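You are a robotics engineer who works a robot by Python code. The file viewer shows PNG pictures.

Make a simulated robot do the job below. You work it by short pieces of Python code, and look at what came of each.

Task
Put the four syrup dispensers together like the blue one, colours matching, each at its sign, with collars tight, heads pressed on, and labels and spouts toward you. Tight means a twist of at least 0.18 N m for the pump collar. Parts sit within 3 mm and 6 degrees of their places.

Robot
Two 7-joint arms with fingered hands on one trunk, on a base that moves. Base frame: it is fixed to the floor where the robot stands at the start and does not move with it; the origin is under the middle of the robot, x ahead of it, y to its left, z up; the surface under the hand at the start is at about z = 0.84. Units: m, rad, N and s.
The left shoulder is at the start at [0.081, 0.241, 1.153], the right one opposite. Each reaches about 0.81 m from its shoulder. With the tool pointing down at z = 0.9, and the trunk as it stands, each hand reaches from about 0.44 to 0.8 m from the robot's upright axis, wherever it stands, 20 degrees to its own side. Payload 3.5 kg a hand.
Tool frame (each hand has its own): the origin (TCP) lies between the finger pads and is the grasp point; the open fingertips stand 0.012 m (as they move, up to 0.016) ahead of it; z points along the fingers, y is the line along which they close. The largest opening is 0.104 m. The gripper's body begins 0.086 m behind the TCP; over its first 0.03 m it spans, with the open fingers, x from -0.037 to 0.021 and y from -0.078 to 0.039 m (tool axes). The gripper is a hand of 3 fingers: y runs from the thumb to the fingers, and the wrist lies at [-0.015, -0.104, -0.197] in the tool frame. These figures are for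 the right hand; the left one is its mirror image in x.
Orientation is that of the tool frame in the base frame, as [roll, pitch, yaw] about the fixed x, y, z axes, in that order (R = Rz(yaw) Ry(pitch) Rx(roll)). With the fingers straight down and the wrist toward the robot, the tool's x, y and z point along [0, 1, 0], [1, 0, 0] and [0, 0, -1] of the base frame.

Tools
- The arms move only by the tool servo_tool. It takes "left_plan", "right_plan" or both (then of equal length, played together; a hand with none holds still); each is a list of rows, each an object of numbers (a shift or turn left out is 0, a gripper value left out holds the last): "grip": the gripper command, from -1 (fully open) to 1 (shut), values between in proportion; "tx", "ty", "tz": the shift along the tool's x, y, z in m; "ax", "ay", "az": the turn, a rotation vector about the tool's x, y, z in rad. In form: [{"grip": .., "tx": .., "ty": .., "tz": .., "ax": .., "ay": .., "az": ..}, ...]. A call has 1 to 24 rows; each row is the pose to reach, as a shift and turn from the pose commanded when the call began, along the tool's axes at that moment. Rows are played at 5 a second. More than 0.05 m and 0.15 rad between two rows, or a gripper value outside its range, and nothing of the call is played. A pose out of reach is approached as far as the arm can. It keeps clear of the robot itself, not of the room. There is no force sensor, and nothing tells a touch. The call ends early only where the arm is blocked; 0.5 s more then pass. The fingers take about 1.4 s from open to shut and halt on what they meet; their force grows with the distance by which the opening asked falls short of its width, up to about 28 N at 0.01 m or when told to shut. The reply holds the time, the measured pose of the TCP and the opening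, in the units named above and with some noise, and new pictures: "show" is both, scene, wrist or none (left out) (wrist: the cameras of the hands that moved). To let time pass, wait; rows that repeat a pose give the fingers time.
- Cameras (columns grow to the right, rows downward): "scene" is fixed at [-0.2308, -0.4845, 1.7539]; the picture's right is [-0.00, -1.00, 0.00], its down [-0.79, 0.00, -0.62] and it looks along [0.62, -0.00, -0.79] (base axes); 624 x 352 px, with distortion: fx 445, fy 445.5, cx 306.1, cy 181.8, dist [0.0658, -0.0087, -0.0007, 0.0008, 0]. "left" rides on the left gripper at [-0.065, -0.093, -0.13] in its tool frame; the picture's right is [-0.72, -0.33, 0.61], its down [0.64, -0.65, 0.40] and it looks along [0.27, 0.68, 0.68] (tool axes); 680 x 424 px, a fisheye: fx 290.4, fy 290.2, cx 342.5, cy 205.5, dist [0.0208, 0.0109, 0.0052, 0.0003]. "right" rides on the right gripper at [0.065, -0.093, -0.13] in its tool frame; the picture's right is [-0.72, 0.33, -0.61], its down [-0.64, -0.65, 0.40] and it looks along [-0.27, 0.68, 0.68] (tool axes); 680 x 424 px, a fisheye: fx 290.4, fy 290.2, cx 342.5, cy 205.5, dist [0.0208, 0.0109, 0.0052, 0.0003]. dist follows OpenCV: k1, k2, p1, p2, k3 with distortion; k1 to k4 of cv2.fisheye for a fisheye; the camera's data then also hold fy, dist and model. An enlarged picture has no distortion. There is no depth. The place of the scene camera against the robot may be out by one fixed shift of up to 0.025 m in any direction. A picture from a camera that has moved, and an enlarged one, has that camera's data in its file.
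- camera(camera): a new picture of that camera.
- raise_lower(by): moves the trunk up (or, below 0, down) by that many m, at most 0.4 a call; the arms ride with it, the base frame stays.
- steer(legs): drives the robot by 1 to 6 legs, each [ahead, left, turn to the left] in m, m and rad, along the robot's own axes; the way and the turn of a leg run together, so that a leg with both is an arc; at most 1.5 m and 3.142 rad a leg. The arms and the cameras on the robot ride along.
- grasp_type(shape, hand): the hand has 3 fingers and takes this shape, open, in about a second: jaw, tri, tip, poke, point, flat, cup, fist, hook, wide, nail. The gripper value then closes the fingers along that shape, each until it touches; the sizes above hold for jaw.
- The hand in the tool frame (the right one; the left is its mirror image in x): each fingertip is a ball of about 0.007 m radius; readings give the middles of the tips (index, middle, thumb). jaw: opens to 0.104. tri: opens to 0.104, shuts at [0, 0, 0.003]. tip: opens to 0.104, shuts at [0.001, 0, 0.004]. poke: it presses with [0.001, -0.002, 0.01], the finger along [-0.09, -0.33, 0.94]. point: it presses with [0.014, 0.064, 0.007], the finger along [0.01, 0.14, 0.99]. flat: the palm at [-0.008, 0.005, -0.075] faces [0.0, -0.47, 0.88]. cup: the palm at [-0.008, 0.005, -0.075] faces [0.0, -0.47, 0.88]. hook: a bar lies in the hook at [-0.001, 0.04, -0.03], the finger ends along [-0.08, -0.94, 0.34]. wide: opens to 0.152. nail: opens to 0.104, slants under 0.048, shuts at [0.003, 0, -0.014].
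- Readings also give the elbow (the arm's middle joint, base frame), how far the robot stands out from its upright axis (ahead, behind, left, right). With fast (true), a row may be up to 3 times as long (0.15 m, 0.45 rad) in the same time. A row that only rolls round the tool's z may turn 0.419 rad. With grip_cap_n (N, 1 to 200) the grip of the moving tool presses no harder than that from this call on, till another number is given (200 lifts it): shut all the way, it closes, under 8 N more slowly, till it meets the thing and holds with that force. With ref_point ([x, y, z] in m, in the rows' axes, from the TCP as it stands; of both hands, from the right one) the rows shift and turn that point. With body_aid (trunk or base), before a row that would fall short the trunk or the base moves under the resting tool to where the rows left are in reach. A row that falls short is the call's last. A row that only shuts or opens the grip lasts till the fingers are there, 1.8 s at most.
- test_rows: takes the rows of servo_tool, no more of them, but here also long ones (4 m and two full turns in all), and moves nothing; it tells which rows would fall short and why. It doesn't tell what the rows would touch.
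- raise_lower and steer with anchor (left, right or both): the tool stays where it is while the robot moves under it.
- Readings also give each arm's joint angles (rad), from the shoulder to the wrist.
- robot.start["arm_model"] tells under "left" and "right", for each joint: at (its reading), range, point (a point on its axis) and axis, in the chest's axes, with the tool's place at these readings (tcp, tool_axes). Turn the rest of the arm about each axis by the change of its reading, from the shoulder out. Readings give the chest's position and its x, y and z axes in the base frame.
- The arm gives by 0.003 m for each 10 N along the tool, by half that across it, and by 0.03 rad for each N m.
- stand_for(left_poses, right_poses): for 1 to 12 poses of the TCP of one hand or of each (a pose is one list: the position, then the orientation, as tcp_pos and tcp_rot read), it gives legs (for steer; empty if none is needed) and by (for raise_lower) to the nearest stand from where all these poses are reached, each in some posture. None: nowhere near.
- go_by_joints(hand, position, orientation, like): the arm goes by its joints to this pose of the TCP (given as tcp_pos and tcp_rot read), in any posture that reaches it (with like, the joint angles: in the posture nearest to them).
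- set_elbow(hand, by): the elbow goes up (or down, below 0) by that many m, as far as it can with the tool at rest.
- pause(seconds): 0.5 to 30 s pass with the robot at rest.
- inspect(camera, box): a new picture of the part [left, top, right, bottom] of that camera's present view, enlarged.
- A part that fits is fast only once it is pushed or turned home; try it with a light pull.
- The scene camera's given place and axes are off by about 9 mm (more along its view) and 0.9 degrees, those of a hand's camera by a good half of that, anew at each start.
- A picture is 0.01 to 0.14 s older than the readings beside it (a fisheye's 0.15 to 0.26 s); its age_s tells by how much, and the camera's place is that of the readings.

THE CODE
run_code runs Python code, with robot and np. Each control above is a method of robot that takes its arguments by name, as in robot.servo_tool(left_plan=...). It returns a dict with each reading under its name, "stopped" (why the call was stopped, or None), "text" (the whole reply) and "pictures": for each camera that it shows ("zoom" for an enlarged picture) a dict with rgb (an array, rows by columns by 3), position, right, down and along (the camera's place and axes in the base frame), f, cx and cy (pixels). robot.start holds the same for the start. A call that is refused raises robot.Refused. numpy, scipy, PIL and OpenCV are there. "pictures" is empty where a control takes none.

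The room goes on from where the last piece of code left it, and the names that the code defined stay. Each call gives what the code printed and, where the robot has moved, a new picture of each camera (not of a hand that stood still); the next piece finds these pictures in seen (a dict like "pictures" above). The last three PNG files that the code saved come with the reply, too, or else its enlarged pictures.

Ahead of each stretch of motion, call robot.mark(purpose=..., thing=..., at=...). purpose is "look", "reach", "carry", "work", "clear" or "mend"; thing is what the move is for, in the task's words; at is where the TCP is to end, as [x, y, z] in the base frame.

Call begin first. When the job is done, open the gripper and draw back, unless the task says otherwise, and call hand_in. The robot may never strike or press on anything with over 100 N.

Request:
begin()

```text
The code runs in /workdir/runs/start0.
clock: 0.0
left_tcp_pos: [0.4106, -0.0122, 1.2078]
left_tcp_rot: [-3.14, 0.0, 1.569]
left_opening: 0.1039
left_shape: jaw
left_fingertips: [[-0.0059, 0.0574, 0.0036], [0.0106, 0.0588, 0.004], [0.0003, -0.0588, 0.0025]]
left_joint angles: [2.19, 0.133, -1.129, 1.761, 1.442, -2.011, 1.557]
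left_elbow: [0.3482, 0.2552, 1.2952]
right_tcp_pos: [0.3808, -0.4199, 1.1599]
right_tcp_rot: [3.141, 0.0, 1.572]
right_opening: 0.1033
right_shape: jaw
right_fingertips: [[0.0055, 0.0578, 0.0028], [-0.0113, 0.0583, 0.0042], [0.0001, -0.0589, 0.0021]]
right_joint angles: [0.81, 2.142, -0.232, 2.084, 1.998, -1.114, 0.346]
right_elbow: [0.0104, -0.4998, 1.2978]
trunk travel left (down, up): [-0.25, 0.504]
robot x, y, heading: [-0.001, -0.0028, 0.001]
stands out: [0.486, 0.24, 0.316, 0.571]
chest position: [0.061, -0.0004, 1.1561]
chest axes: [[0.9853, 0.0, -0.1709], [0.0, 1.0, 0.0], [0.1709, 0.0, 0.9853]]
at 0 s; pictures: scene, right, left
```

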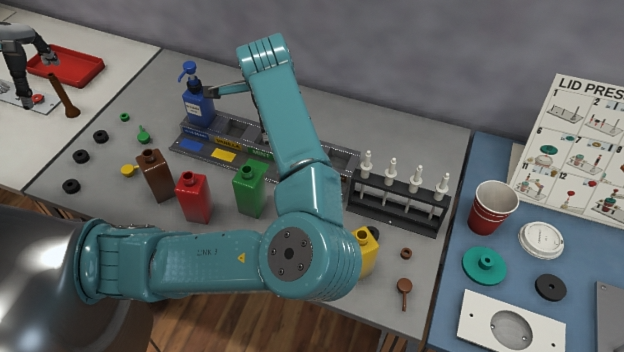

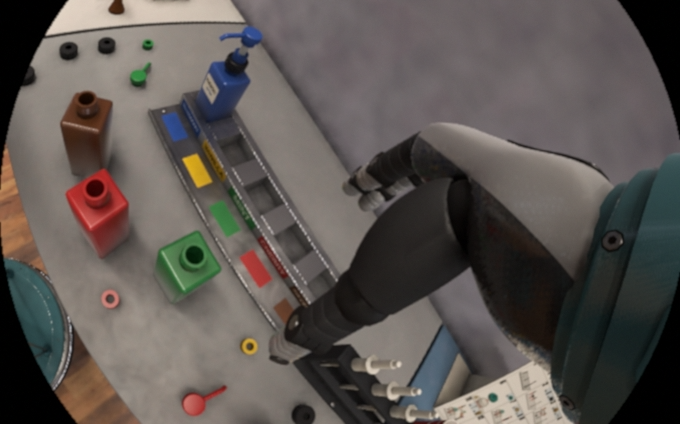

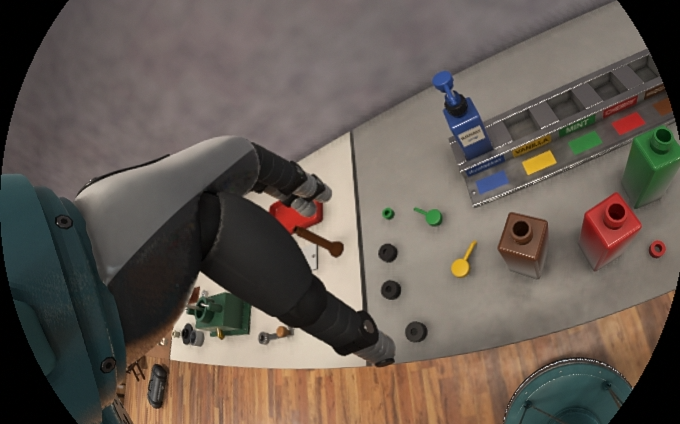

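```python
import json
s=robot.start
for k,v in s.items():
    if k=='pictures':
        for c,p in v.items():
            print(c,{kk:(vv if kk!='rgb' else vv.shape) for kk,vv in p.items()})
    elif k!='text': print(k,v)
r=robot.inspect(camera='scene',box=[150,50,270,150])
print({kk:(vv if kk!='rgb' else vv.shape) for kk,vv in r['pictures']['zoom'].items()})
print(r['text'])
r=robot.inspect(camera='scene',box=[335,135,465,245])
r=robot.inspect(camera='left',box=[400,50,540,210])
```

```text
stopped None
clock 0.0
left_tcp_pos [0.4106, -0.0122, 1.2078]
left_tcp_rot [-3.14, 0.0, 1.569]
left_opening 0.1039
left_shape jaw
left_fingertips [[-0.0059, 0.0574, 0.0036], [0.0106, 0.0588, 0.004], [0.0003, -0.0588, 0.0025]]
left_joint angles [2.19, 0.133, -1.129, 1.761, 1.442, -2.011, 1.557]
left_elbow [0.3482, 0.2552, 1.2952]
right_tcp_pos [0.3808, -0.4199, 1.1599]
right_tcp_rot [3.141, 0.0, 1.572]
right_opening 0.1033
right_shape jaw
right_fingertips [[0.0055, 0.0578, 0.0028], [-0.0113, 0.0583, 0.0042], [0.0001, -0.0589, 0.0021]]
right_joint angles [0.81, 2.142, -0.232, 2.084, 1.998, -1.114, 0.346]
right_elbow [0.0104, -0.4998, 1.2978]
trunk travel left (down, up) [-0.25, 0.504]
robot x, y, heading [-0.001, -0.0028, 0.001]
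stands out [0.486, 0.24, 0.316, 0.571]
chest position [0.061, -0.0004, 1.1561]
chest axes [[0.9853, 0.0, -0.1709], [0.0, 1.0, 0.0], [0.1709, 0.0, 0.9853]]
scene {'position': array([-0.2308, -0.4845,  1.7539]), 'right': array([-6.e-04, -1.e+00,  0.e+00]), 'down': array([-7.875e-01,  5.000e-04, -6.163e-01]), 'along': array([ 6.163e-01, -4.000e-04, -7.875e-01]), 'f': 445.0, 'cx': 306.1, 'cy': 181.8, 'fy': 445.5, 'dist': array([ 0.0658, -0.0087, -0.0007,  0.0008,  0.    ]), 'model': 'radial', 'age_s': 0.046, 'rgb': (352, 624, 3)}
right {'position': array([ 0.2879, -0.3553,  1.289 ]), 'right': array([ 0.3274, -0.7193,  0.6127]), 'down': array([-0.6525, -0.6412, -0.404 ]), 'along': array([ 0.6834, -0.2676, -0.6793]), 'f': 290.4, 'cx': 342.5, 'cy': 205.5, 'fy': 290.2, 'dist': array([0.0208, 0.0109, 0.0052, 0.0003]), 'model': 'fisheye', 'age_s': 0.183, 'rgb': (424, 680, 3)}
left {'position': array([ 0.3153, -0.0788,  1.3388]), 'right': array([-0.3257, -0.7185, -0.6146]), 'down': array([-0.6525,  0.6412, -0.4039]), 'along': array([ 0.6843,  0.2695, -0.6776]), 'f': 290.4, 'cx': 342.5, 'cy': 205.5, 'fy': 290.2, 'dist': array([0.0208, 0.0109, 0.0052, 0.0003]), 'model': 'fisheye', 'age_s': 0.18, 'rgb': (424, 680, 3)}
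arm_model {'left': {'at': [2.18969, 0.13265, -1.12923, 1.76174, 1.44112, -2.0101, 1.55596], 'range': [[-1.15192, 2.96706], [-0.40143, 2.56563], [-2.56563, 2.56563], [0.03491, 2.51327], [-2.86234, 2.86234], [-2.00713, 2.00713], [-3.00197, 3.00197]], 'point': [[0.02, 0.1735, 0.0], [0.02, 0.2405, 0.0], [0.0931, 0.2525, 0.052], [0.2592, 0.2547, 0.1854], [0.2543, 0.1729, 0.2307], [0.1973, 0.0015, 0.2876], [0.2374, 0.0015, 0.25]], 'axis': [[0.0, -1.0, 0.0], [-0.5801, 0.0, 0.8145], [-0.8074, -0.1322, -0.575], [0.5705, -0.4236, -0.7036], [0.301, 0.905, -0.3007], [-0.684, -0.0148, -0.7294], [-0.7294, 0.0, 0.684]], 'slides': [False, False, False, False, False, False, False], 'tcp': [0.3339, -0.0136, 0.1111], 'tool_axes': [[0.0, 1.0, 0.0], [0.9853, 0.0, 0.1709], [0.1709, 0.0, -0.9853]]}, 'right': {'at': [0.80896, 2.14204, -0.23213, 2.08462, 1.99805, -1.11352, 0.34627], 'range': [[-1.15192, 2.96706], [-0.40143, 2.56563], [-2.56563, 2.56563], [0.03491, 2.51327], [-2.86234, 2.86234], [-2.00713, 2.00713], [-3.00197, 3.00197]], 'point': [[0.02, -0.1735, 0.0], [0.02, -0.2405, 0.0], [-0.0154, -0.3166, 0.0338], [-0.0747, -0.4978, 0.1289], [0.0071, -0.4934, 0.1743], [0.1773, -0.4357, 0.2336], [0.2175, -0.4357, 0.196]], 'axis': [[0.0, -1.0, 0.0], [-0.6902, 0.0, -0.7236], [-0.3912, -0.8413, 0.3731], [-0.4336, 0.5261, 0.7315], [0.8992, 0.3051, 0.3136], [0.2327, -0.9404, 0.2478], [0.7295, 0.0002, -0.684]], 'slides': [False, False, False, False, False, False, False], 'tcp': [0.314, -0.4206, 0.0571], 'tool_axes': [[-0.0006, 1.0, -0.0003], [0.9853, 0.0007, 0.171], [0.171, -0.0002, -0.9853]]}}
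{'position': array([-0.2308, -0.4845,  1.7539]), 'right': array([-6.e-04, -1.e+00,  0.e+00]), 'down': array([-7.875e-01,  5.000e-04, -6.163e-01]), 'along': array([ 6.163e-01, -4.000e-04, -7.875e-01]), 'f': 1569.5, 'cx': 648.5, 'cy': 461.1, 'age_s': 0.046, 'rgb': (350, 624, 3)}
3.53 times; it has an f, cx and cy of its own
at 0 s; pictures: 002_zoom.png, 003_zoom.png, 004_zoom.png
```

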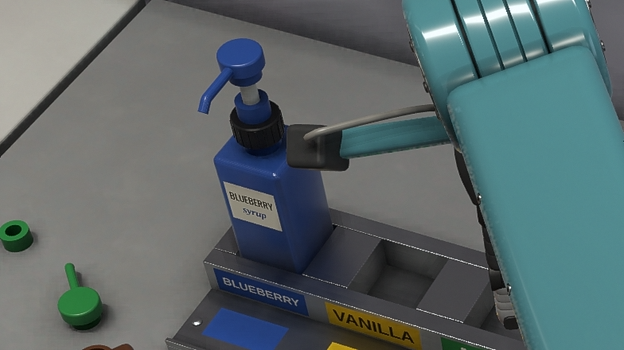

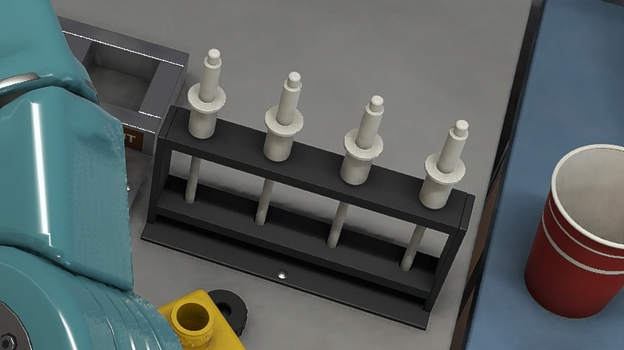

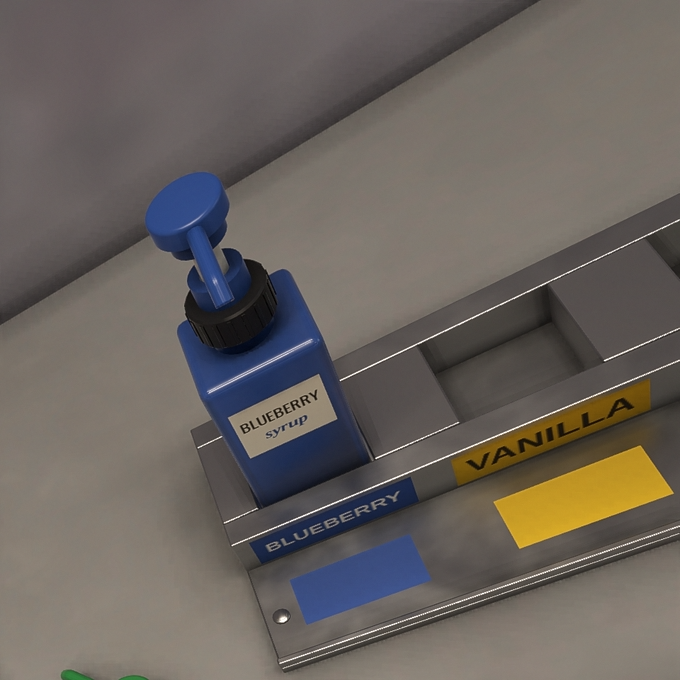

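```python
import os
from PIL import Image
print(os.getcwd(), os.listdir('.'))
Z={}
def zoom(cam,box,name=None):
    r=robot.inspect(camera=cam,box=[int(b) for b in box]); p=r['pictures']['zoom']
    if name: Z[name]=p
    print(name,r['text'].split('pictures:')[-1], p['rgb'].shape, p['f'],p['cx'],p['cy'])
    return p
zoom('scene',[50,100,170,205],'s_parts')
zoom('scene',[130,135,290,230],'s_bottles')
zoom('scene',[330,210,450,320],'s_right')
```

```text
/workdir/runs/start0 ['now.json', '.link', '.new', '.mark', '.shown', 'printed.txt', 'pics']
s_parts 3.36 times; it has an f, cx and cy of its own (350, 624, 3) 1496.5 961.6 272.5
s_bottles 3.69 times; it has an f, cx and cy of its own (350, 624, 3) 1642.9 663.8 172.5
s_right 3.21 times; it has an f, cx and cy of its own (350, 624, 3) 1426.7 44.9 -89.9
at 0 s; pictures: 005_zoom.png, 006_zoom.png, 007_zoom.png
```

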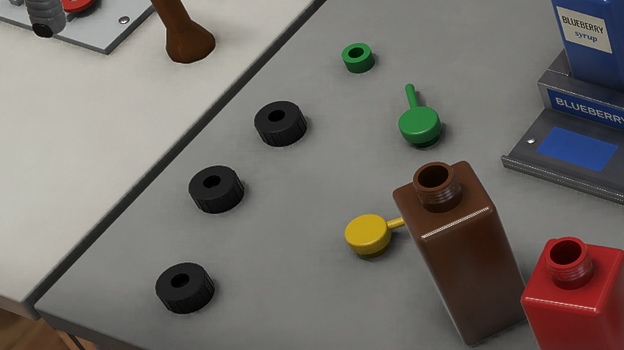

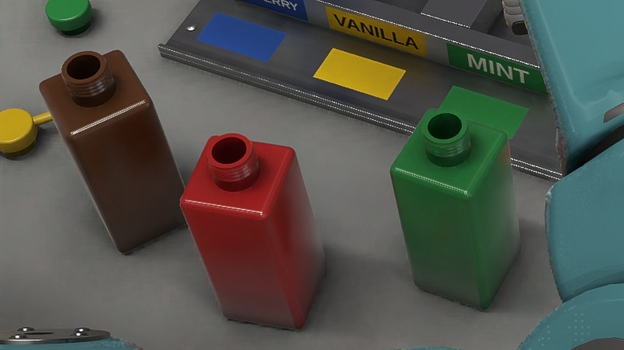

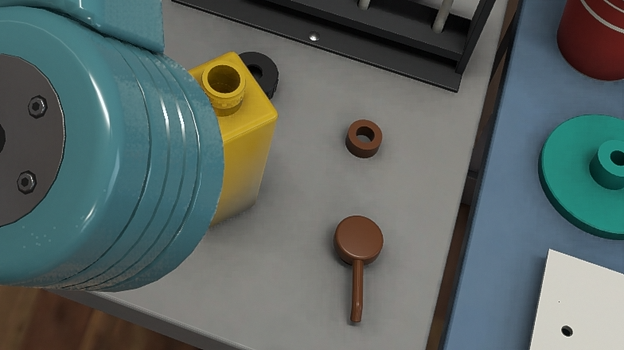

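```python
zoom('left',[360,185,500,355],'l_parts')
zoom('left',[490,110,680,290],'l_bottles')
zoom('right',[50,80,240,320],'r_bottles')
```

```text
l_parts 3.33 times; it has an f, cx and cy of its own (680, 680, 3) 968.2 -7.7 75.2
l_bottles 0.55 times; it has an f, cx and cy of its own (680, 680, 3) 158.5 339.9 339.9
r_bottles 1.79 times; it has an f, cx and cy of its own (680, 680, 3) 520.3 852.5 357.8
at 0 s; pictures: 008_zoom.png, 009_zoom.png, 010_zoom.png
```

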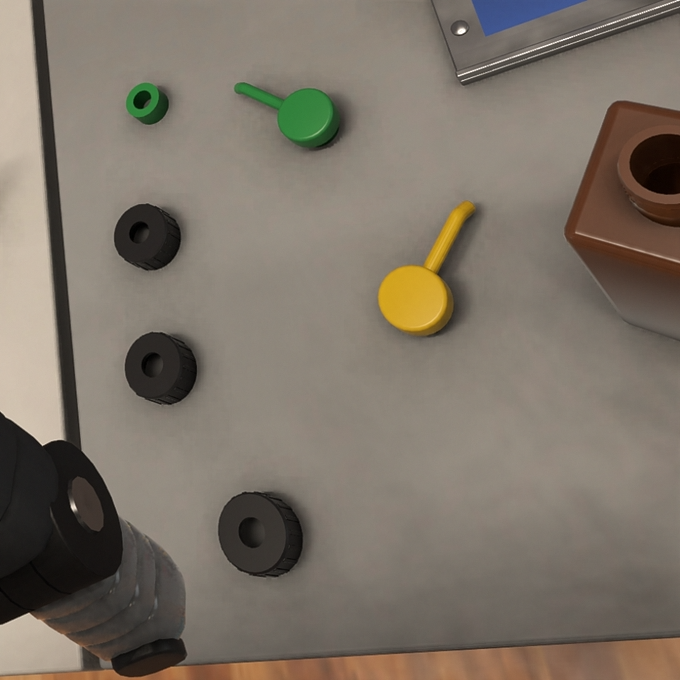

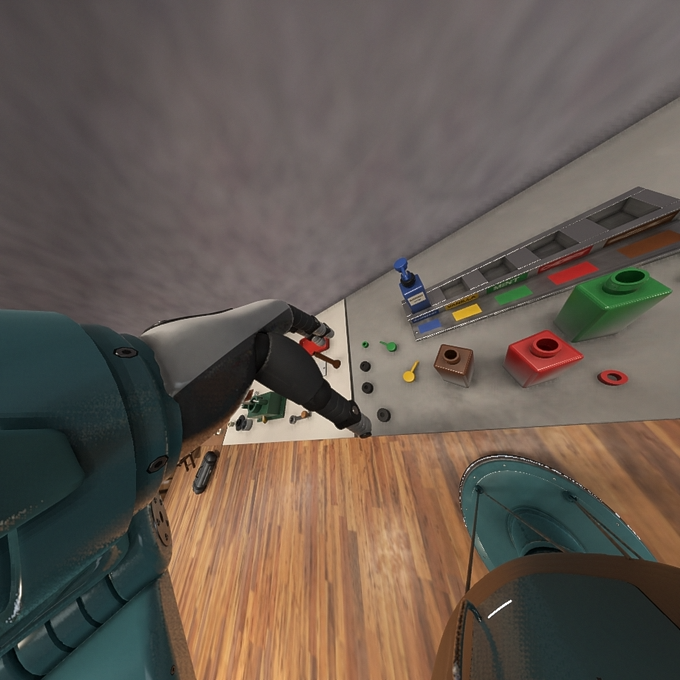

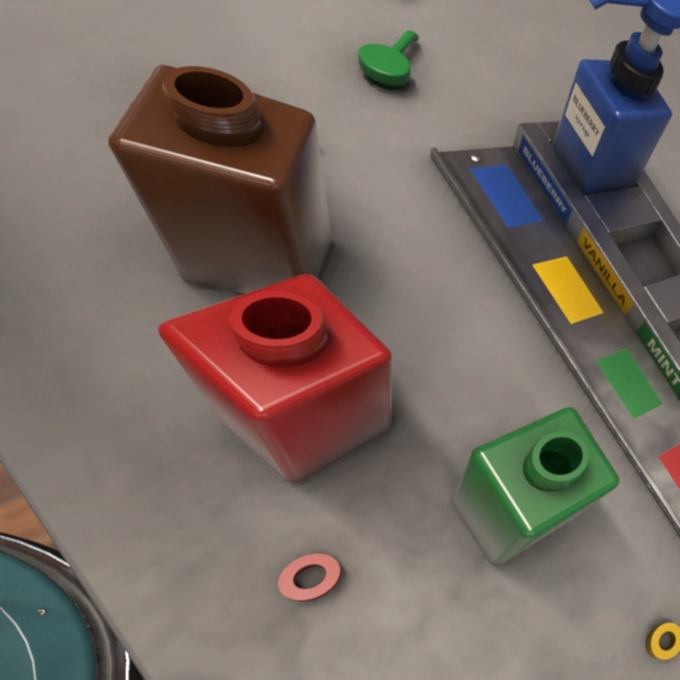

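```python
lib = r'''
import numpy as np, cv2
from PIL import Image, ImageDraw
from scipy.spatial.transform import Rotation as Rot
from scipy.optimize import least_squares
np.set_printoptions(precision=4, suppress=True, linewidth=160)
def Rc(p):
    M=np.array([p['right'],p['down'],p['along']],float).T
    U,S,Vt=np.linalg.svd(M); return U@Vt
def ray(p,u,v):
    f=p['f']; fy=p.get('fy',f); m=p.get('model',None)
    x=(u-p['cx'])/f; y=(v-p['cy'])/fy
    if m=='fisheye':
        k=p['dist']; td=np.hypot(x,y); t=td
        for _ in range(30):
            g=t*(1+k[0]*t**2+k[1]*t**4+k[2]*t**6+k[3]*t**8)-td
            t-=g/(1+3*k[0]*t**2+5*k[1]*t**4+7*k[2]*t**6+9*k[3]*t**8)
        d=np.array([np.sin(t)*x/max(td,1e-9),np.sin(t)*y/max(td,1e-9),np.cos(t)])
    elif m=='radial':
        K=np.array([[f,0,p['cx']],[0,fy,p['cy']],[0,0,1]])
        q=cv2.undistortPoints(np.array([[[u,v]]],float),K,np.array(p['dist'],float))[0,0]
        d=np.array([q[0],q[1],1.])
    else: d=np.array([x,y,1.])
    d=Rc(p)@d; return d/np.linalg.norm(d)
def proj(p,X):
    X=np.asarray(X,float); one=X.ndim==1; X=np.atleast_2d(X)
    c=(X-p['position'])@Rc(p); f=p['f']; fy=p.get('fy',f); m=p.get('model',None)
    if m=='fisheye':
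        k=p['dist']; r=np.hypot(c[:,0],c[:,1]); t=np.arctan2(r,c[:,2])
        td=t*(1+k[0]*t**2+k[1]*t**4+k[2]*t**6+k[3]*t**8); s=td/np.maximum(r,1e-9)
        x=c[:,0]*s; y=c[:,1]*s
    else:
        x=c[:,0]/c[:,2]; y=c[:,1]/c[:,2]
        if m=='radial':
            k1,k2,p1,p2,k3=p['dist']; r2=x*x+y*y; g=1+k1*r2+k2*r2**2+k3*r2**3
            x,y=x*g+2*p1*x*y+p2*(r2+2*x*x), y*g+p1*(r2+2*y*y)+2*p2*x*y
    o=np.stack([f*x+p['cx'],fy*y+p['cy']],1)
    return o[0] if one else o
def onz(p,u,v,z):
    d=ray(p,u,v); o=np.array(p['position']); return o+d*(z-o[2])/d[2]
def tri(obs):
    A=np.zeros((3,3)); b=np.zeros(3); L=[]
    for p,u,v in obs:
        d=ray(p,u,v); o=np.array(p['position']); M=np.eye(3)-np.outer(d,d); A+=M; b+=M@o; L.append((M,o))
    X=np.linalg.solve(A,b); return X,np.array([np.linalg.norm(M@(X-o)) for M,o in L])
def RPY(r): return Rot.from_euler('xyz',r).as_matrix()
def toRPY(R): return Rot.from_matrix(R).as_euler('xyz')
def Rz(a): return Rot.from_rotvec([0,0,a]).as_matrix()
def Rx(a): return Rot.from_rotvec([a,0,0]).as_matrix()
def Ry(a): return Rot.from_rotvec([0,a,0]).as_matrix()
'''
open('lib.py','w').write(lib); exec(lib)
P0=robot.start['pictures']; S0,R0,L0=P0['scene'],P0['right'],P0['left']
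pts={
 'green sleeve':[(Z['s_parts'],357,52),(Z['l_parts'],143,100),(R0,147,43)],
 'collar1':[(Z['s_parts'],277,116),(Z['l_parts'],140,233),(R0,107,43)],
 'collar2':[(Z['s_parts'],212,181),(Z['l_parts'],152,364),(R0,68,48)],
 'collar3':[(Z['s_parts'],181,280),(Z['l_parts'],252,532)],
 'green head':[(Z['s_parts'],419,122),(Z['l_parts'],306,115),(Z['r_bottles'],384,60)],
 'yellow head':[(Z['s_parts'],367,230),(Z['l_parts'],412,298)],
 'brown neck':[(Z['s_bottles'],84,66),(L0,523,229),(Z['r_bottles'],210,90)],
 'red neck':[(Z['s_bottles'],230,150),(L0,618,211),(Z['r_bottles'],278,317)],
 'green neck':[(Z['s_bottles'],445,126),(L0,663,136),(Z['r_bottles'],562,455)],
 'screw':[(Z['s_bottles'],191,28),(Z['l_parts'],460,28),(Z['r_bottles'],475,158)],
}
for k,o in pts.items():
    X,e=tri(o); print(k,X,e)
    if len(o)==3: print('    LR only',*tri(o[1:]))
```

```text
green sleeve [0.6816 0.022  0.8778] [0.0063 0.0033 0.0036]
    LR only [0.6831 0.0251 0.8713] [0.0002 0.0002]
collar1 [0.6091 0.0661 0.8779] [0.005  0.0028 0.0032]
    LR only [0.6112 0.069  0.8708] [0.0005 0.0005]
collar2 [0.5392 0.0959 0.8789] [0.0045 0.001  0.004 ]
    LR only [0.5409 0.099  0.8715] [0.0008 0.0008]
collar3 [0.442  0.0877 0.8858] [0.0002 0.0002]
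green head [ 0.6016 -0.0482  0.88  ] [0.0042 0.0031 0.0017]
    LR only [ 0.6025 -0.0462  0.8751] [0.0007 0.0007]
yellow head [ 0.4897 -0.0341  0.8832] [0.0024 0.0024]
brown neck [ 0.4316 -0.133   1.0058] [0.0042 0.003  0.0026]
    LR only [ 0.4316 -0.132   1.0005] [0.0007 0.0007]
red neck [ 0.3701 -0.2295  1.0025] [0.0034 0.0026 0.0016]
    LR only [ 0.3694 -0.2289  0.9988] [0.0002 0.0002]
green neck [ 0.3906 -0.352   0.9974] [0.0053 0.0036 0.002 ]
    LR only [ 0.3894 -0.3514  0.9936] [0.0005 0.0005]
screw [ 0.5958 -0.135   0.864 ] [0.0045 0.0029 0.0019]
    LR only [ 0.5961 -0.1335  0.8597] [0.0004 0.0004]
at 0 s; pictures: none, as the robot has not moved
```

```python
lib2 = r'''
def ortho(p,z,xr,yr,res=0.001,Rw=None,org=(0,0),grid=None):
    xs=np.arange(xr[1],xr[0],-res); ys=np.arange(yr[1],yr[0],-res)
    X,Y=np.meshgrid(xs,ys,indexing='ij'); P=np.stack([X.ravel(),Y.ravel(),np.zeros(X.size)],1)
    if Rw is not None: P=P@Rw.T
    P=P+np.array([org[0],org[1],z])
    uv=proj(p,P).astype(np.float32).reshape(X.shape+(2,))
    c=((P-p['position'])@Rc(p))[:,2].reshape(X.shape)
    im=cv2.remap(np.ascontiguousarray(p['rgb']),uv[...,0],uv[...,1],cv2.INTER_CUBIC)
    if p.get('model')!='fisheye': im[c<=0]=0
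    if grid:
        for g in np.arange(np.ceil(xr[0]/grid)*grid,xr[1],grid):
            i=int(round((xr[1]-g)/res)); cv2.line(im,(0,i),(im.shape[1],i),(255,255,0),1); cv2.putText(im,'%.2f'%g,(2,i-2),0,0.4,(255,255,255),1)
        for g in np.arange(np.ceil(yr[0]/grid)*grid,yr[1],grid):
            j=int(round((yr[1]-g)/res)); cv2.line(im,(j,0),(j,im.shape[0]),(255,255,0),1); cv2.putText(im,'%.2f'%g,(j+2,12),0,0.4,(255,255,255),1)
    return im
def save(im,name): Image.fromarray(np.ascontiguousarray(im)).save(name)
'''
open('lib.py','a').write(lib2); exec(lib2)
for n,p in (('S',S0),('R',R0),('L',L0)):
    save(ortho(p,0.852,(0.0,0.9),(-0.95,0.25),grid=0.1),f'o{n}.png')
```

```text
at 0 s; pictures: oS.png, oR.png, oL.png
```

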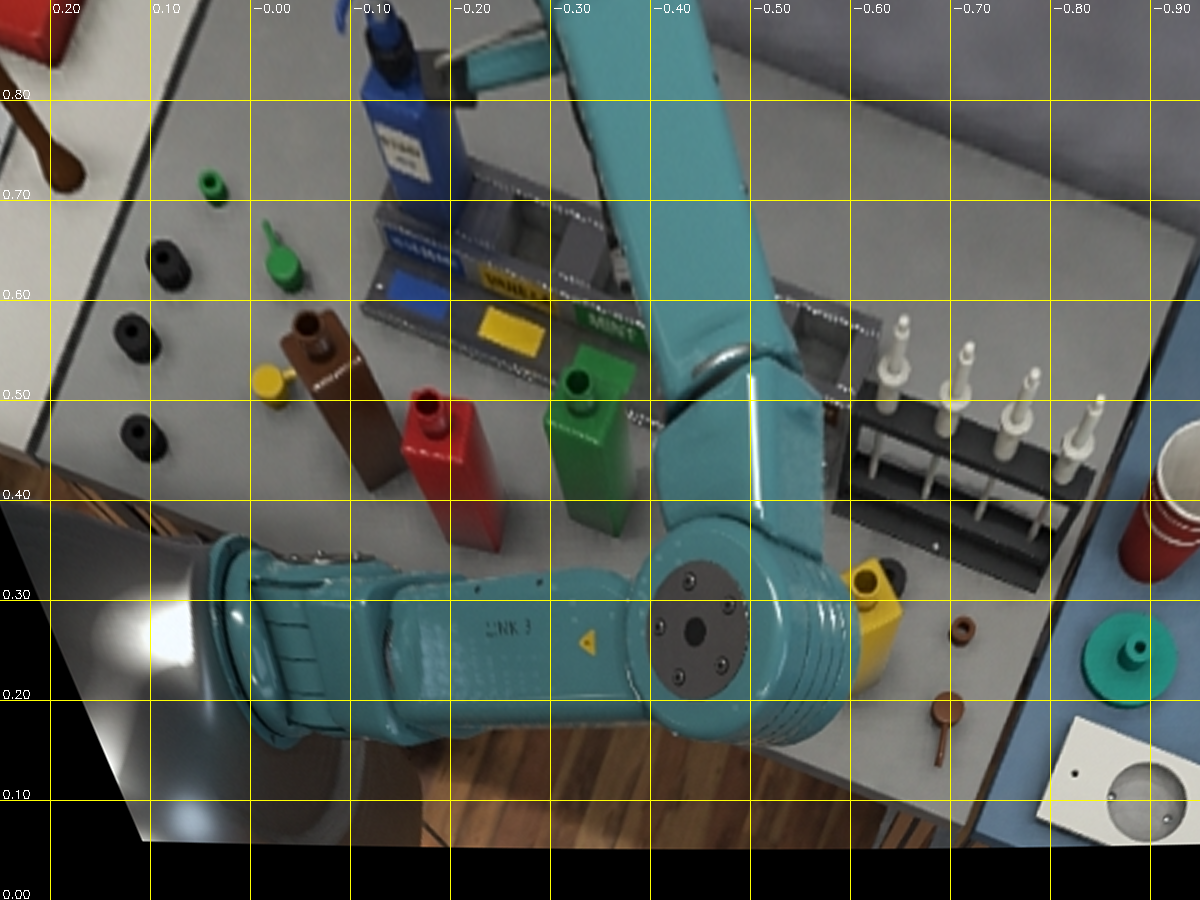

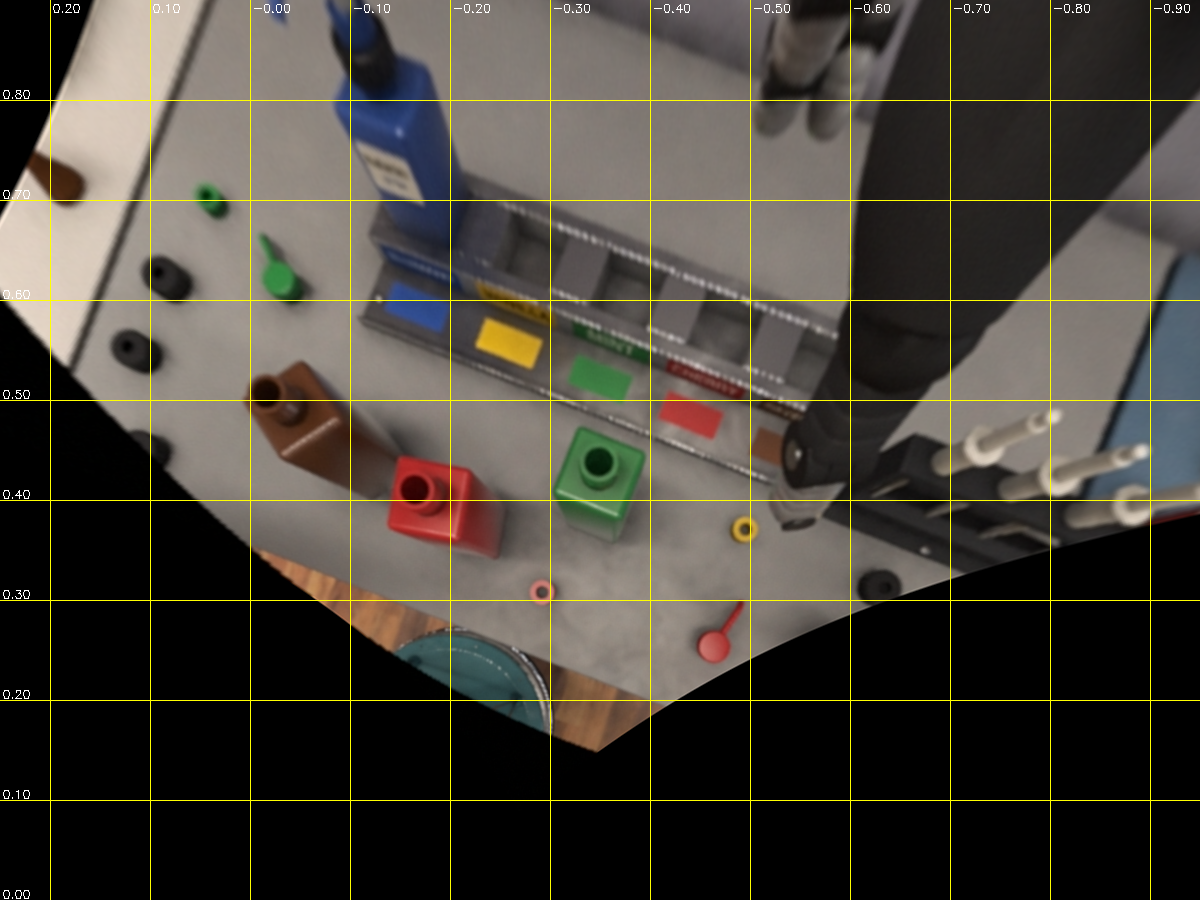

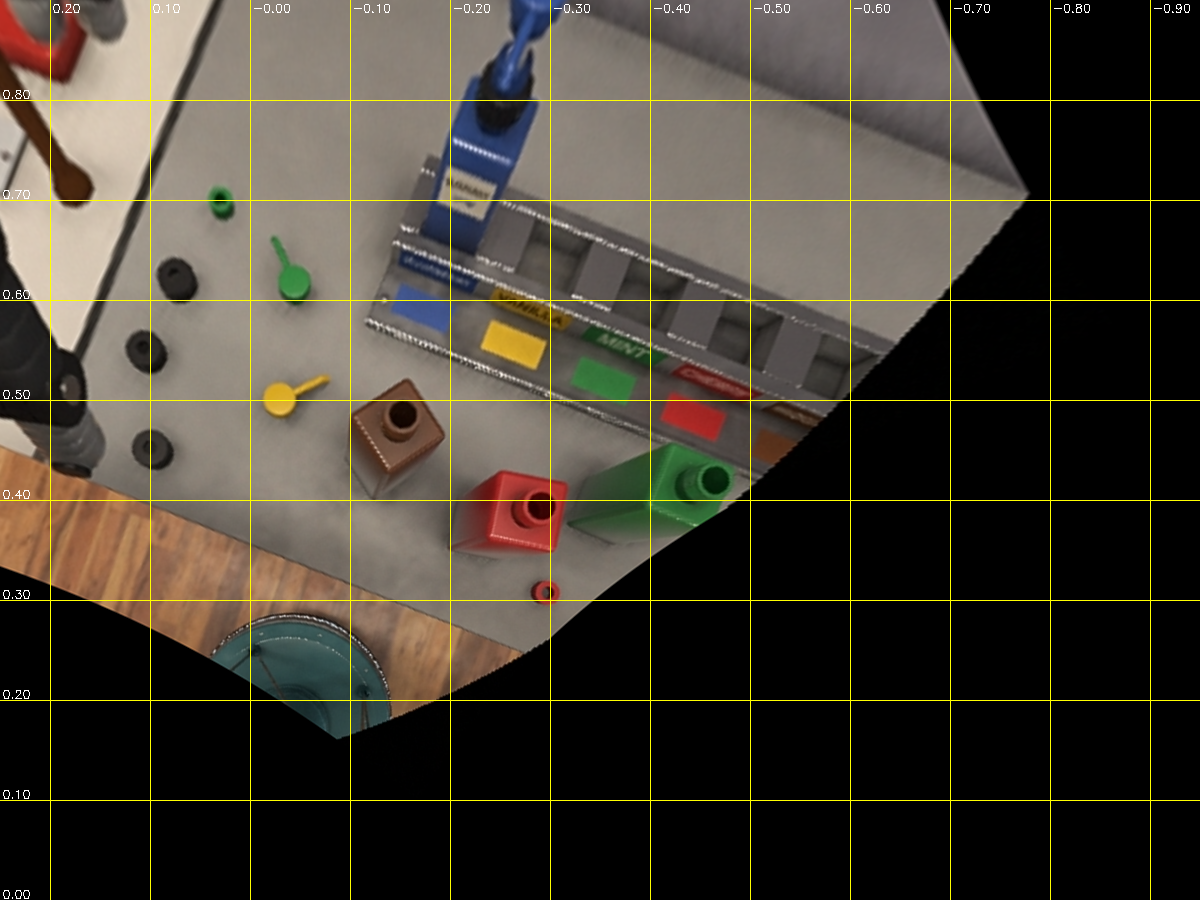

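```python
lib3 = r'''
def virt(p,X,half,n=600,up=(0,0,1),m=None):
    # virtual pinhole camera at the same place, looking at X; half = half field in m at X
    o=np.array(p['position']); a=np.array(X,float)-o; D=np.linalg.norm(a); a/=D
    r=np.cross(a,up); r/=np.linalg.norm(r); d=np.cross(a,r)
    m=m or n
    f=n/2/(half/D); q=dict(position=o,right=r,down=d,along=a,f=f,cx=(n-1)/2,cy=(m-1)/2)
    U,V=np.meshgrid(np.arange(n),np.arange(m))
    P=o+a+np.outer((U.ravel()-q['cx'])/f,r)+np.outer((V.ravel()-q['cy'])/f,d)
    uv=proj(p,P).astype(np.float32).reshape(m,n,2)
    q['rgb']=cv2.remap(np.ascontiguousarray(p['rgb']),uv[...,0],uv[...,1],cv2.INTER_CUBIC)
    for k in ('tcp','R','cam','base'):
        if k in p: q[k]=p[k]
    return q
def zoom_at(cam,full,X,half,n=600,up=(0,0,1)):
    o=np.array(full['position']); a=np.array(X,float)-o; D=np.linalg.norm(a); a/=D
    r=np.cross(a,up); r/=np.linalg.norm(r); d=np.cross(a,r)
    C=np.array([X+half*(i*r+j*d) for i,j in ((1,0),(-1,0),(0,1),(0,-1),(.75,.75),(-.75,.75),(.75,-.75),(-.75,-.75))])
    uv=proj(full,C); H,W=full['rgb'].shape[:2]
    box=[max(0,int(uv[:,0].min())),max(0,int(uv[:,1].min())),min(W,int(uv[:,0].max())+1),min(H,int(uv[:,1].max())+1)]
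    z=robot.inspect(camera=cam,box=box)['pictures']['zoom']; z['cam']=cam
    q=virt(z,X,half,n,up); q['raw']=z
    return q
def tile(ims,name,cols=None):
    ims=[i['rgb'] if isinstance(i,dict) else i for i in ims]; cols=cols or len(ims)
    h=max(i.shape[0] for i in ims); w=max(i.shape[1] for i in ims); rows=-(-len(ims)//cols)
    T=np.zeros((rows*h,cols*w,3),np.uint8)
    for k,i in enumerate(ims): T[(k//cols)*h:(k//cols)*h+i.shape[0],(k%cols)*w:(k%cols)*w+i.shape[1]]=i
    save(T,name)
'''
open('lib.py','a').write(lib3); exec(lib3)
Xb=np.array([0.665,-0.195,1.0])
V={}
V['bS']=zoom_at('scene',S0,Xb,0.07);V['bL']=zoom_at('left',L0,Xb,0.07);V['bR']=zoom_at('right',R0,Xb,0.07)
tile([V['bS'],V['bL'],V['bR']],'a.png')
for n,X in (('br',[0.4316,-0.132,0.94]),('rd',[0.3694,-0.229,0.94]),('gr',[0.3894,-0.3514,0.94])):
    for c,f in (('scene',S0),('left',L0),('right',R0)):
        V[n+c[0]]=zoom_at(c,f,np.array(X),0.075,n=500)
tile([V[n+c] for n in ('br','rd','gr') for c in 'slr'],'b.png',3)
```

```text
at 0 s; pictures: a.png, b.png
```

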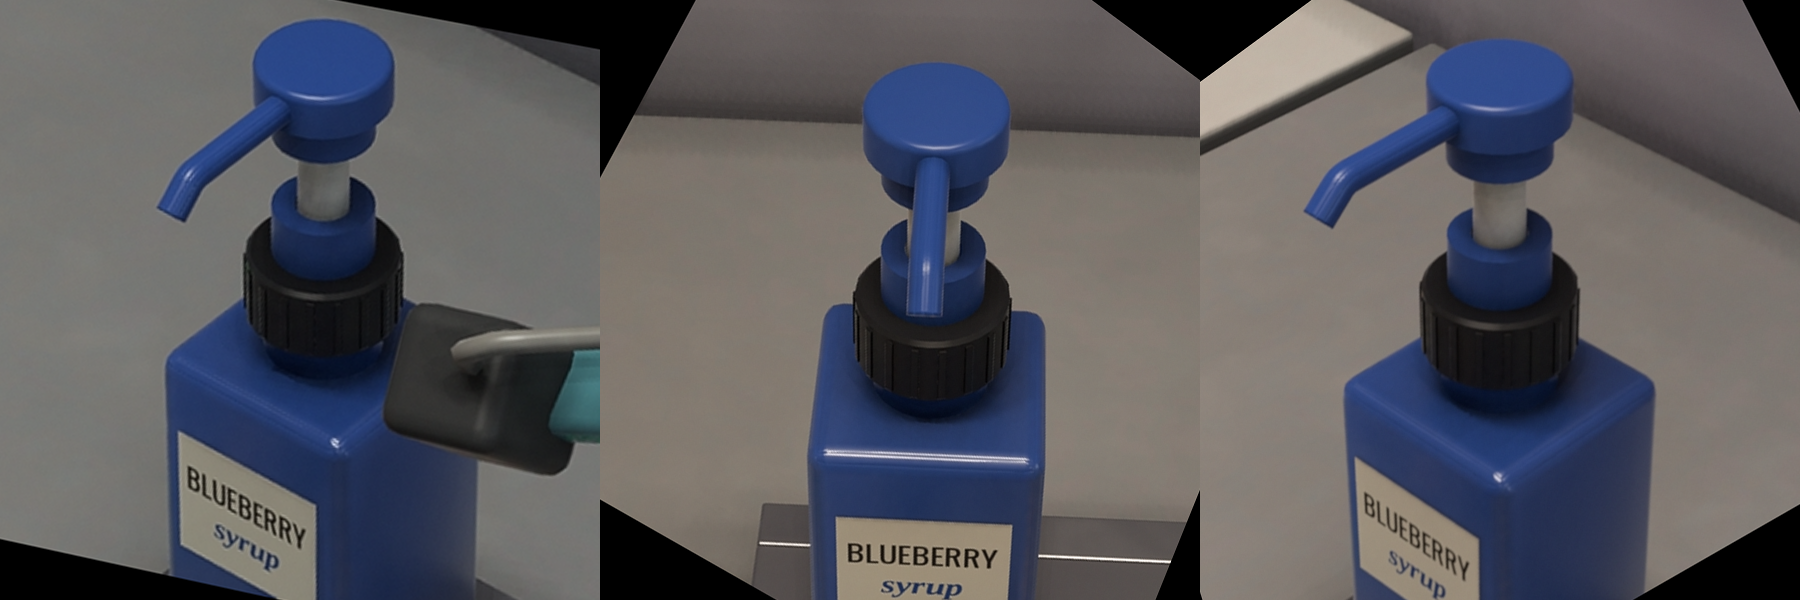

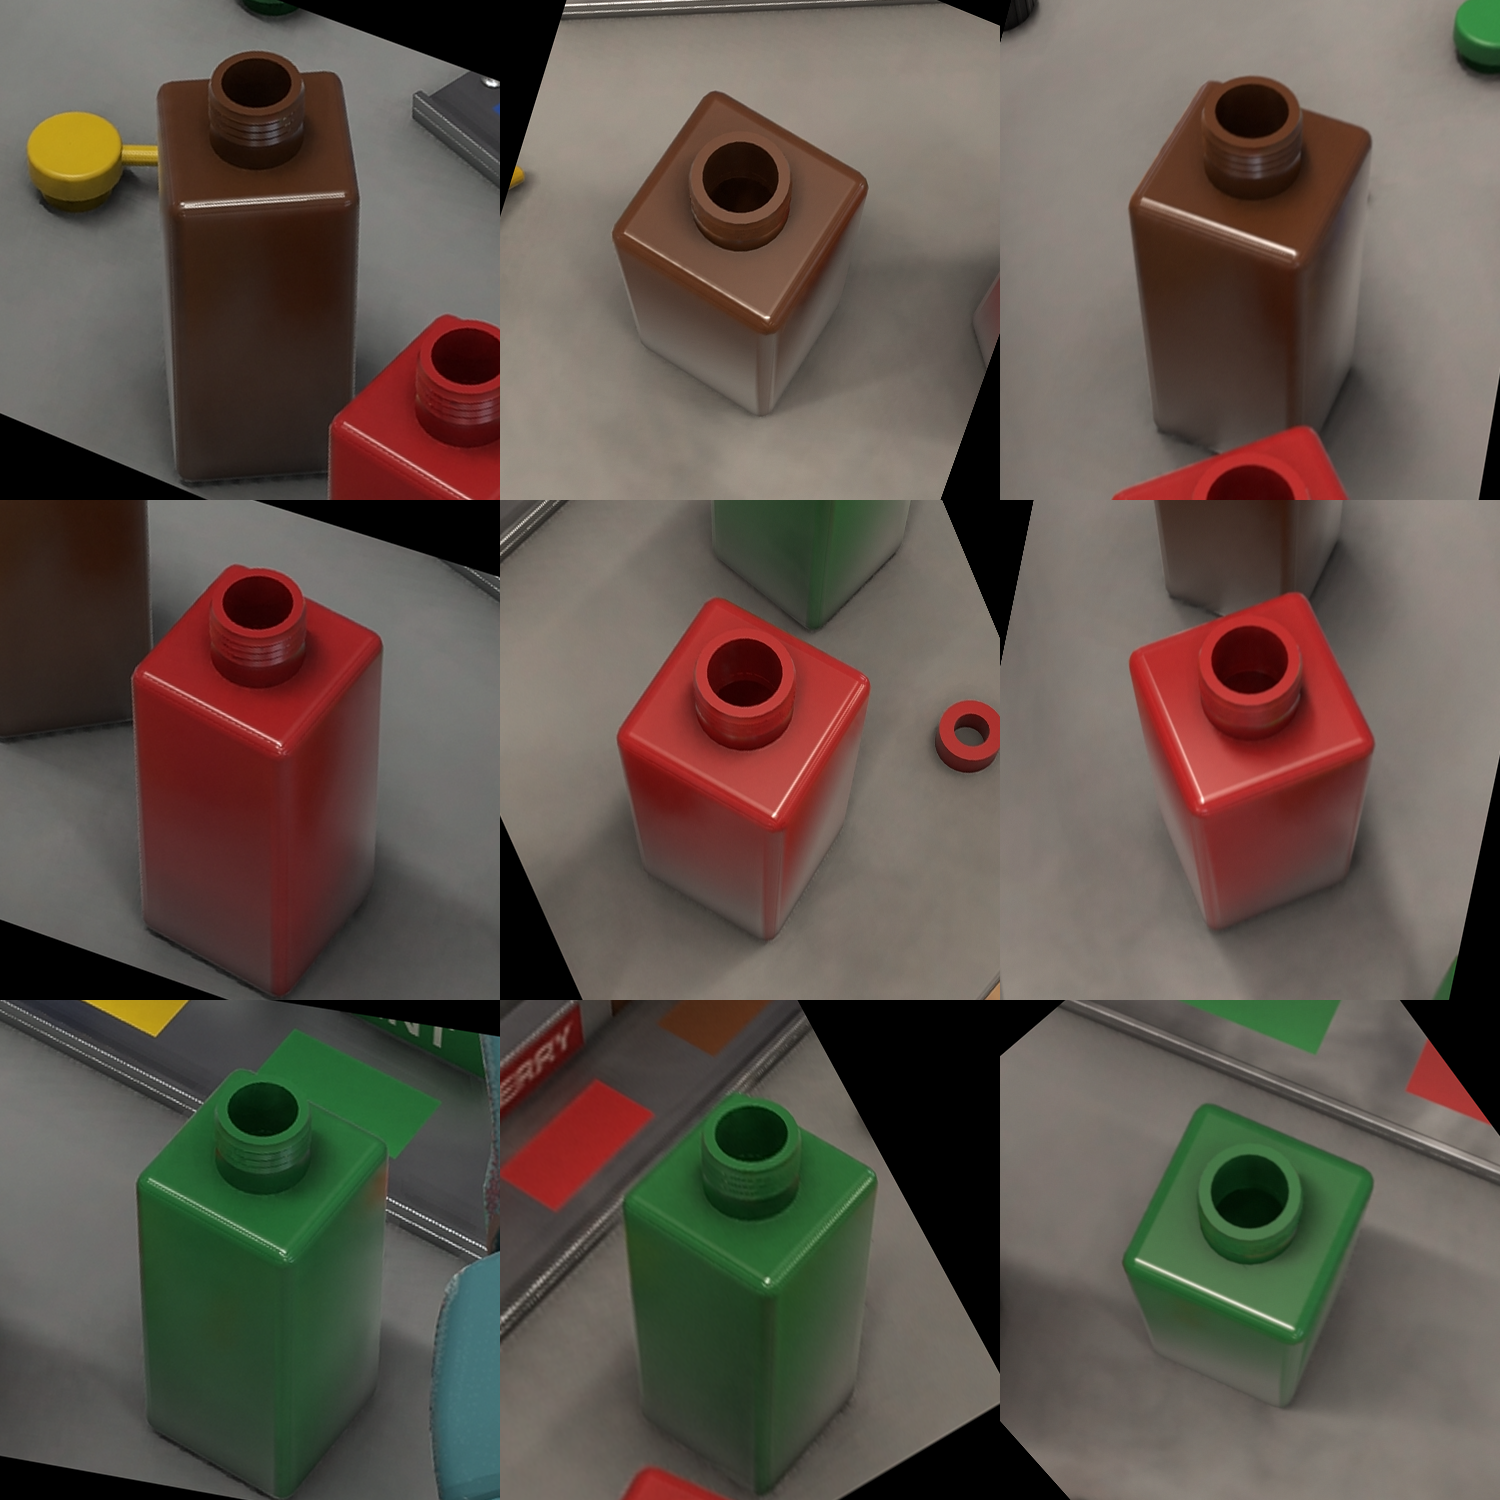

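```python
lib4 = r'''
AM=robot.start['arm_model']
def _rv(a,t):
    K=np.array([[0,-a[2],a[1]],[a[2],0,-a[0]],[-a[1],a[0],0]]); return np.eye(3)+np.sin(t)*K+(1-np.cos(t))*K@K
class Arm:
    def __init__(s,h):
        m=AM[h]; s.h=h; s.q0=np.array(m['at']); s.rng=np.array(m['range']); s.P=np.array(m['point']); s.A=np.array(m['axis']); s.A/=np.linalg.norm(s.A,axis=1)[:,None]
        s.t=np.array(m['tcp']); U,_,Vt=np.linalg.svd(np.array(m['tool_axes']).T); s.R=U@Vt
    def fk(s,q,jac=False):
        R=np.eye(3); t=np.zeros(3); Ps=[];As=[]
        for i in range(7):
            Ps.append(R@s.P[i]+t); As.append(R@s.A[i])
            Ri=_rv(s.A[i],q[i]-s.q0[i]); t=t+R@(s.P[i]-Ri@s.P[i]); R=R@Ri
        p=R@s.t+t; Rt=R@s.R
        if not jac: return p,Rt,np.array(Ps)
        As=np.array(As); Ps=np.array(Ps)
        return p,Rt,np.vstack([np.cross(As,p-Ps).T,As.T]),Ps
    def ik(s,p,R,q,it=100,mid=0.0,margin=0.03):
        q=np.array(q,float); lo=s.rng[:,0]+margin; hi=s.rng[:,1]-margin; c=(lo+hi)/2; w=(hi-lo)/2
        for k in range(it):
            pp,RR,J,_=s.fk(q,True); e=np.r_[p-pp,0.3*Rot.from_matrix(R@RR.T).as_rotvec()]; J=J*np.array([1,1,1,.3,.3,.3])[:,None]
            if np.linalg.norm(e)<2e-5 and (mid==0 or k>25): break
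            act=np.ones(7)
            for _ in range(3):
                Ja=J*act; Ji=Ja.T@np.linalg.inv(Ja@Ja.T+1e-5*np.eye(6)); dq=Ji@e
                if mid and k<25: dq+=(np.eye(7)-Ji@Ja)@(-mid*act*((q-c)/w)**5)
                bad=((q+dq<lo)&(q<=lo+1e-9))|((q+dq>hi)&(q>=hi-1e-9))
                if not bad.any(): break
                act[bad]=0
            m=np.abs(dq).max()
            if m>0.3: dq*=0.3/m
            q=np.clip(q+dq,lo,hi)
        pp,RR,_=s.fk(q); return q,np.linalg.norm(np.r_[p-pp,0.3*Rot.from_matrix(R@RR.T).as_rotvec()])
ARM={'left':Arm('left'),'right':Arm('right')}
RD=np.array([[0,1,0],[1,0,0],[0,0,-1.]]).T
def Rdown(yaw): return Rz(yaw)@RD   # yaw = direction of tool y (thumb->fingers) in the base frame
'''
open('lib.py','a').write(lib4); exec(lib4)
Cp=np.array(s['chest position']); CR=np.array(s['chest axes']).T
for h in ('left','right'):
    p,R,Ps=ARM[h].fk(s[h+'_joint angles']); print(Cp+CR@p, s[h+'_tcp_pos'], toRPY(CR@R)); print(Cp+Ps@CR.T)
def yawrange(h,p,dz,q0=None):
    A=ARM[h]; C=Cp+[0,0,dz]; pc=CR.T@(np.array(p)-C)
    q0=np.array([0.6,0.9,-0.6,1.6,1.5,-1.0,0.5]) if q0 is None else q0
    q,e=A.ik(pc,CR.T@Rdown(0),q0,mid=0.5)
    if e>1e-3: return None
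    out=[]
    for sg in (-1,1):
        qq=q.copy(); a=0
        for k in range(1,40):
            qn,e=A.ik(pc,CR.T@Rdown(sg*k*np.radians(7.5)),qq,it=40,mid=0.3)
            if e>1e-3 or np.abs(qn-qq).max()>0.7: break
            qq=qn;a=sg*k*7.5
        out.append(a)
    return out,q
import time; t=time.time()
for dz in (0,0.15,0.3):
    for p in ([0.69,0,1.0],[0.62,0,1.0],[0.55,0,1.0],[0.42,0,0.97],[0.62,-0.2,1.0],[0.62,0.1,1.0],[0.4,-0.4,0.87],[0.35,0,0.87]):
        print(dz,p,yawrange('right',p,dz))
print(time.time()-t)
```

```text
[ 0.409  -0.0137  1.2087] [0.4106, -0.0122, 1.2078] [-3.1408  0.0004  1.5727]
[[0.0807 0.1731 1.1527]
 [0.0807 0.2401 1.1527]
 [0.1616 0.2521 1.1914]
 [0.348  0.2544 1.2946]
 [0.351  0.1726 1.3401]
 [0.3047 0.0013 1.406 ]
 [0.3377 0.0013 1.3621]]
[ 0.3801 -0.4212  1.1591] [0.3808, -0.4199, 1.1599] [3.1405 0.0004 1.5712]
[[ 0.0807 -0.1739  1.1527]
 [ 0.0807 -0.2409  1.1527]
 [ 0.0516 -0.317   1.192 ]
 [ 0.0093 -0.4982  1.2958]
 [ 0.0976 -0.4938  1.3267]
 [ 0.2754 -0.4362  1.3563]
 [ 0.3086 -0.4362  1.3124]]
0 [0.69, 0, 1.0] ([-22.5, 52.5], array([ 1.7341, -0.0367, -1.3394,  0.8214,  0.9203, -1.3026,  0.8702]))
0 [0.62, 0, 1.0] ([-60.0, 90.0], array([ 1.7938,  0.1573, -1.4946,  1.3308,  1.0028, -1.415 ,  1.1962]))
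0 [0.55, 0, 1.0] ([-82.5, 135.0], array([ 1.904 ,  0.2453, -1.6183,  1.6745,  1.0839, -1.4634,  1.4675]))
0 [0.42, 0, 0.97] ([-97.5, 247.5], array([ 2.0374,  0.227 , -1.7681,  2.1543,  1.1343, -1.5384,  1.9689]))
0 [0.62, -0.2, 1.0] ([-105.0, 97.5], array([ 1.6811,  0.7081, -1.3379,  1.641 ,  1.0247, -1.3691,  0.926 ]))
0 [0.62, 0.1, 1.0] ([-15.0, 75.0], array([ 1.797 , -0.2009, -1.4814,  0.9217,  0.981 , -1.3871,  1.1519]))
0 [0.4, -0.4, 0.87] ([-120.0, 210.0], array([ 0.3897,  1.8191, -0.7229,  2.3029,  0.7309, -0.6184,  1.1411]))
0 [0.35, 0, 0.87] ([-52.5, 277.5], array([ 1.741 ,  0.1086, -1.9086,  2.2915,  0.8324, -1.722 ,  2.2388]))
0.15 [0.69, 0, 1.0] ([-22.5, 45.0], array([ 1.4284, -0.0825, -1.2752,  0.7223,  0.6381, -1.0936,  0.8934]))
0.15 [0.62, 0, 1.0] ([-52.5, 90.0], array([ 1.3553,  0.1227, -1.3361,  1.2706,  0.568 , -1.3327,  1.1473]))
0.15 [0.55, 0, 1.0] ([-82.5, 127.5], array([ 1.3536,  0.2285, -1.4382,  1.6204,  0.5634, -1.487 ,  1.3653]))
0.15 [0.42, 0, 0.97] ([-75.0, 247.5], array([ 1.1428,  0.2672, -1.4992,  2.0414,  0.3518, -1.7849,  1.5754]))
0.15 [0.62, -0.2, 1.0] ([-105.0, 97.5], array([ 1.1973,  0.6423, -1.1151,  1.5867,  0.6571, -1.2404,  0.8791]))
0.15 [0.62, 0.1, 1.0] ([-15.0, 67.5], array([ 1.4272, -0.2346, -1.4101,  0.8363,  0.6015, -1.238 ,  1.165 ]))
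0.15 [0.4, -0.4, 0.87] ([-240.0, 202.5], array([ 0.0274,  1.3577, -0.578 ,  1.9961,  0.3374, -0.6043,  1.1084]))
0.15 [0.35, 0, 0.87] ([-60.0, 262.5], array([ 0.1882,  0.0947, -0.9944,  1.9859, -0.4689, -1.5433,  0.9311]))
0.3 [0.69, 0, 1.0] None
0.3 [0.62, 0, 1.0] ([-30.0, 60.0], array([ 1.0718, -0.0383, -1.2434,  0.8465,  0.2753, -0.9838,  1.0795]))
0.3 [0.55, 0, 1.0] ([-60.0, 97.5], array([ 0.9019,  0.1024, -1.2104,  1.2829,  0.1227, -1.2194,  1.1675]))
0.3 [0.42, 0, 0.97] ([-105.0, 172.5], array([ 0.4756,  0.1539, -1.1051,  1.6656, -0.2413, -1.3795,  1.1436]))
0.3 [0.62, -0.2, 1.0] ([-75.0, 67.5], array([ 0.8905,  0.457 , -0.9745,  1.2449,  0.3916, -0.9364,  0.7727]))
0.3 [0.62, 0.1, 1.0] None
0.3 [0.4, -0.4, 0.87] ([-165.0, 97.5], array([ 0.0486,  0.8445, -0.5243,  1.4391,  0.3154, -0.387 ,  0.66  ]))
0.3 [0.35, 0, 0.87] ([-82.5, 165.0], array([ 0.2427,  0.1077, -1.0969,  1.4286, -0.5164, -1.1116,  1.287 ]))
12.68577790260315
at 0 s; pictures: none, as the robot has not moved
```

```python
for c in ('left','right'):
    ps=[];rs=[]
    for i in range(6):
        r=robot.camera(camera=c); p=r['pictures'][c]; ps.append(p['position']); rs.append(Rot.from_matrix(Rc(p)@Rc(P0[c]).T).as_rotvec())
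    print(np.c_[np.array(ps),np.array(rs)*1000]); print(P0[c]['position'])
print(r.keys()); print(r['text'])
r=robot.inspect(camera='right',box=[200,200,300,300]); print(r['pictures']['zoom']['position'])
r=robot.inspect(camera='right',box=[200,200,300,300]); print(r['pictures']['zoom']['position'])
r=robot.test_rows(right_plan=[{'tz':0.001}]); print(r['text'], r.keys())
for u,v in ((530,553),(460,620),(500,456)):
    p=dict(L0); p.update(f=158.5,fy=158.5,cx=339.9,cy=339.9,model=None)
    print([onz(p,u,v,z) for z in (1.1,1.0,0.85,0.3)])
```

```text
[[ 0.3153 -0.0788  1.3388  0.      0.      0.    ]
 [ 0.3153 -0.0788  1.3388  0.      0.      0.    ]
 [ 0.3153 -0.0788  1.3388  0.      0.      0.    ]
 [ 0.3153 -0.0788  1.3388  0.      0.      0.    ]
 [ 0.3153 -0.0788  1.3388  0.      0.      0.    ]
 [ 0.3153 -0.0788  1.3388  0.      0.      0.    ]]
[ 0.3153 -0.0788  1.3388]
[[ 0.2879 -0.3553  1.289   0.      0.      0.    ]
 [ 0.2879 -0.3553  1.289   0.      0.      0.    ]
 [ 0.2879 -0.3553  1.289   0.      0.      0.    ]
 [ 0.2879 -0.3553  1.289   0.      0.      0.    ]
 [ 0.2879 -0.3553  1.289   0.      0.      0.    ]
 [ 0.2879 -0.3553  1.289   0.      0.      0.    ]]
[ 0.2879 -0.3553  1.289 ]
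dict_keys(['stopped', 'text', 'taken', 'pictures'])
taken
[ 0.2879 -0.3553  1.289 ]
[ 0.2879 -0.3553  1.289 ]
every row is in reach
right fingertips at the last pose, as now bent (base frame): [[0.439, -0.415, 1.155], [0.44, -0.432, 1.154], [0.322, -0.421, 1.156]] dict_keys(['stopped', 'text', 'every row is in reach', 'right fingertips at the last pose, as now bent (base frame)', 'pictures'])
[array([ 0.2441, -0.0459,  1.1   ]), array([ 0.2143, -0.0321,  1.    ]), array([ 0.1696, -0.0114,  0.85  ]), array([0.0057, 0.0644, 0.3   ])]
[array([0.2233, 0.0316, 1.1   ]), array([0.1848, 0.0778, 1.    ]), array([0.127 , 0.1471, 0.85  ]), array([-0.085 ,  0.4013,  0.3   ])]
[array([ 0.2969, -0.0768,  1.1   ]), array([ 0.2892, -0.0759,  1.    ]), array([ 0.2777, -0.0747,  0.85  ]), array([ 0.2354, -0.0701,  0.3   ])]
at 0 s; pictures: scene, 035_zoom.png, 036_zoom.png
```

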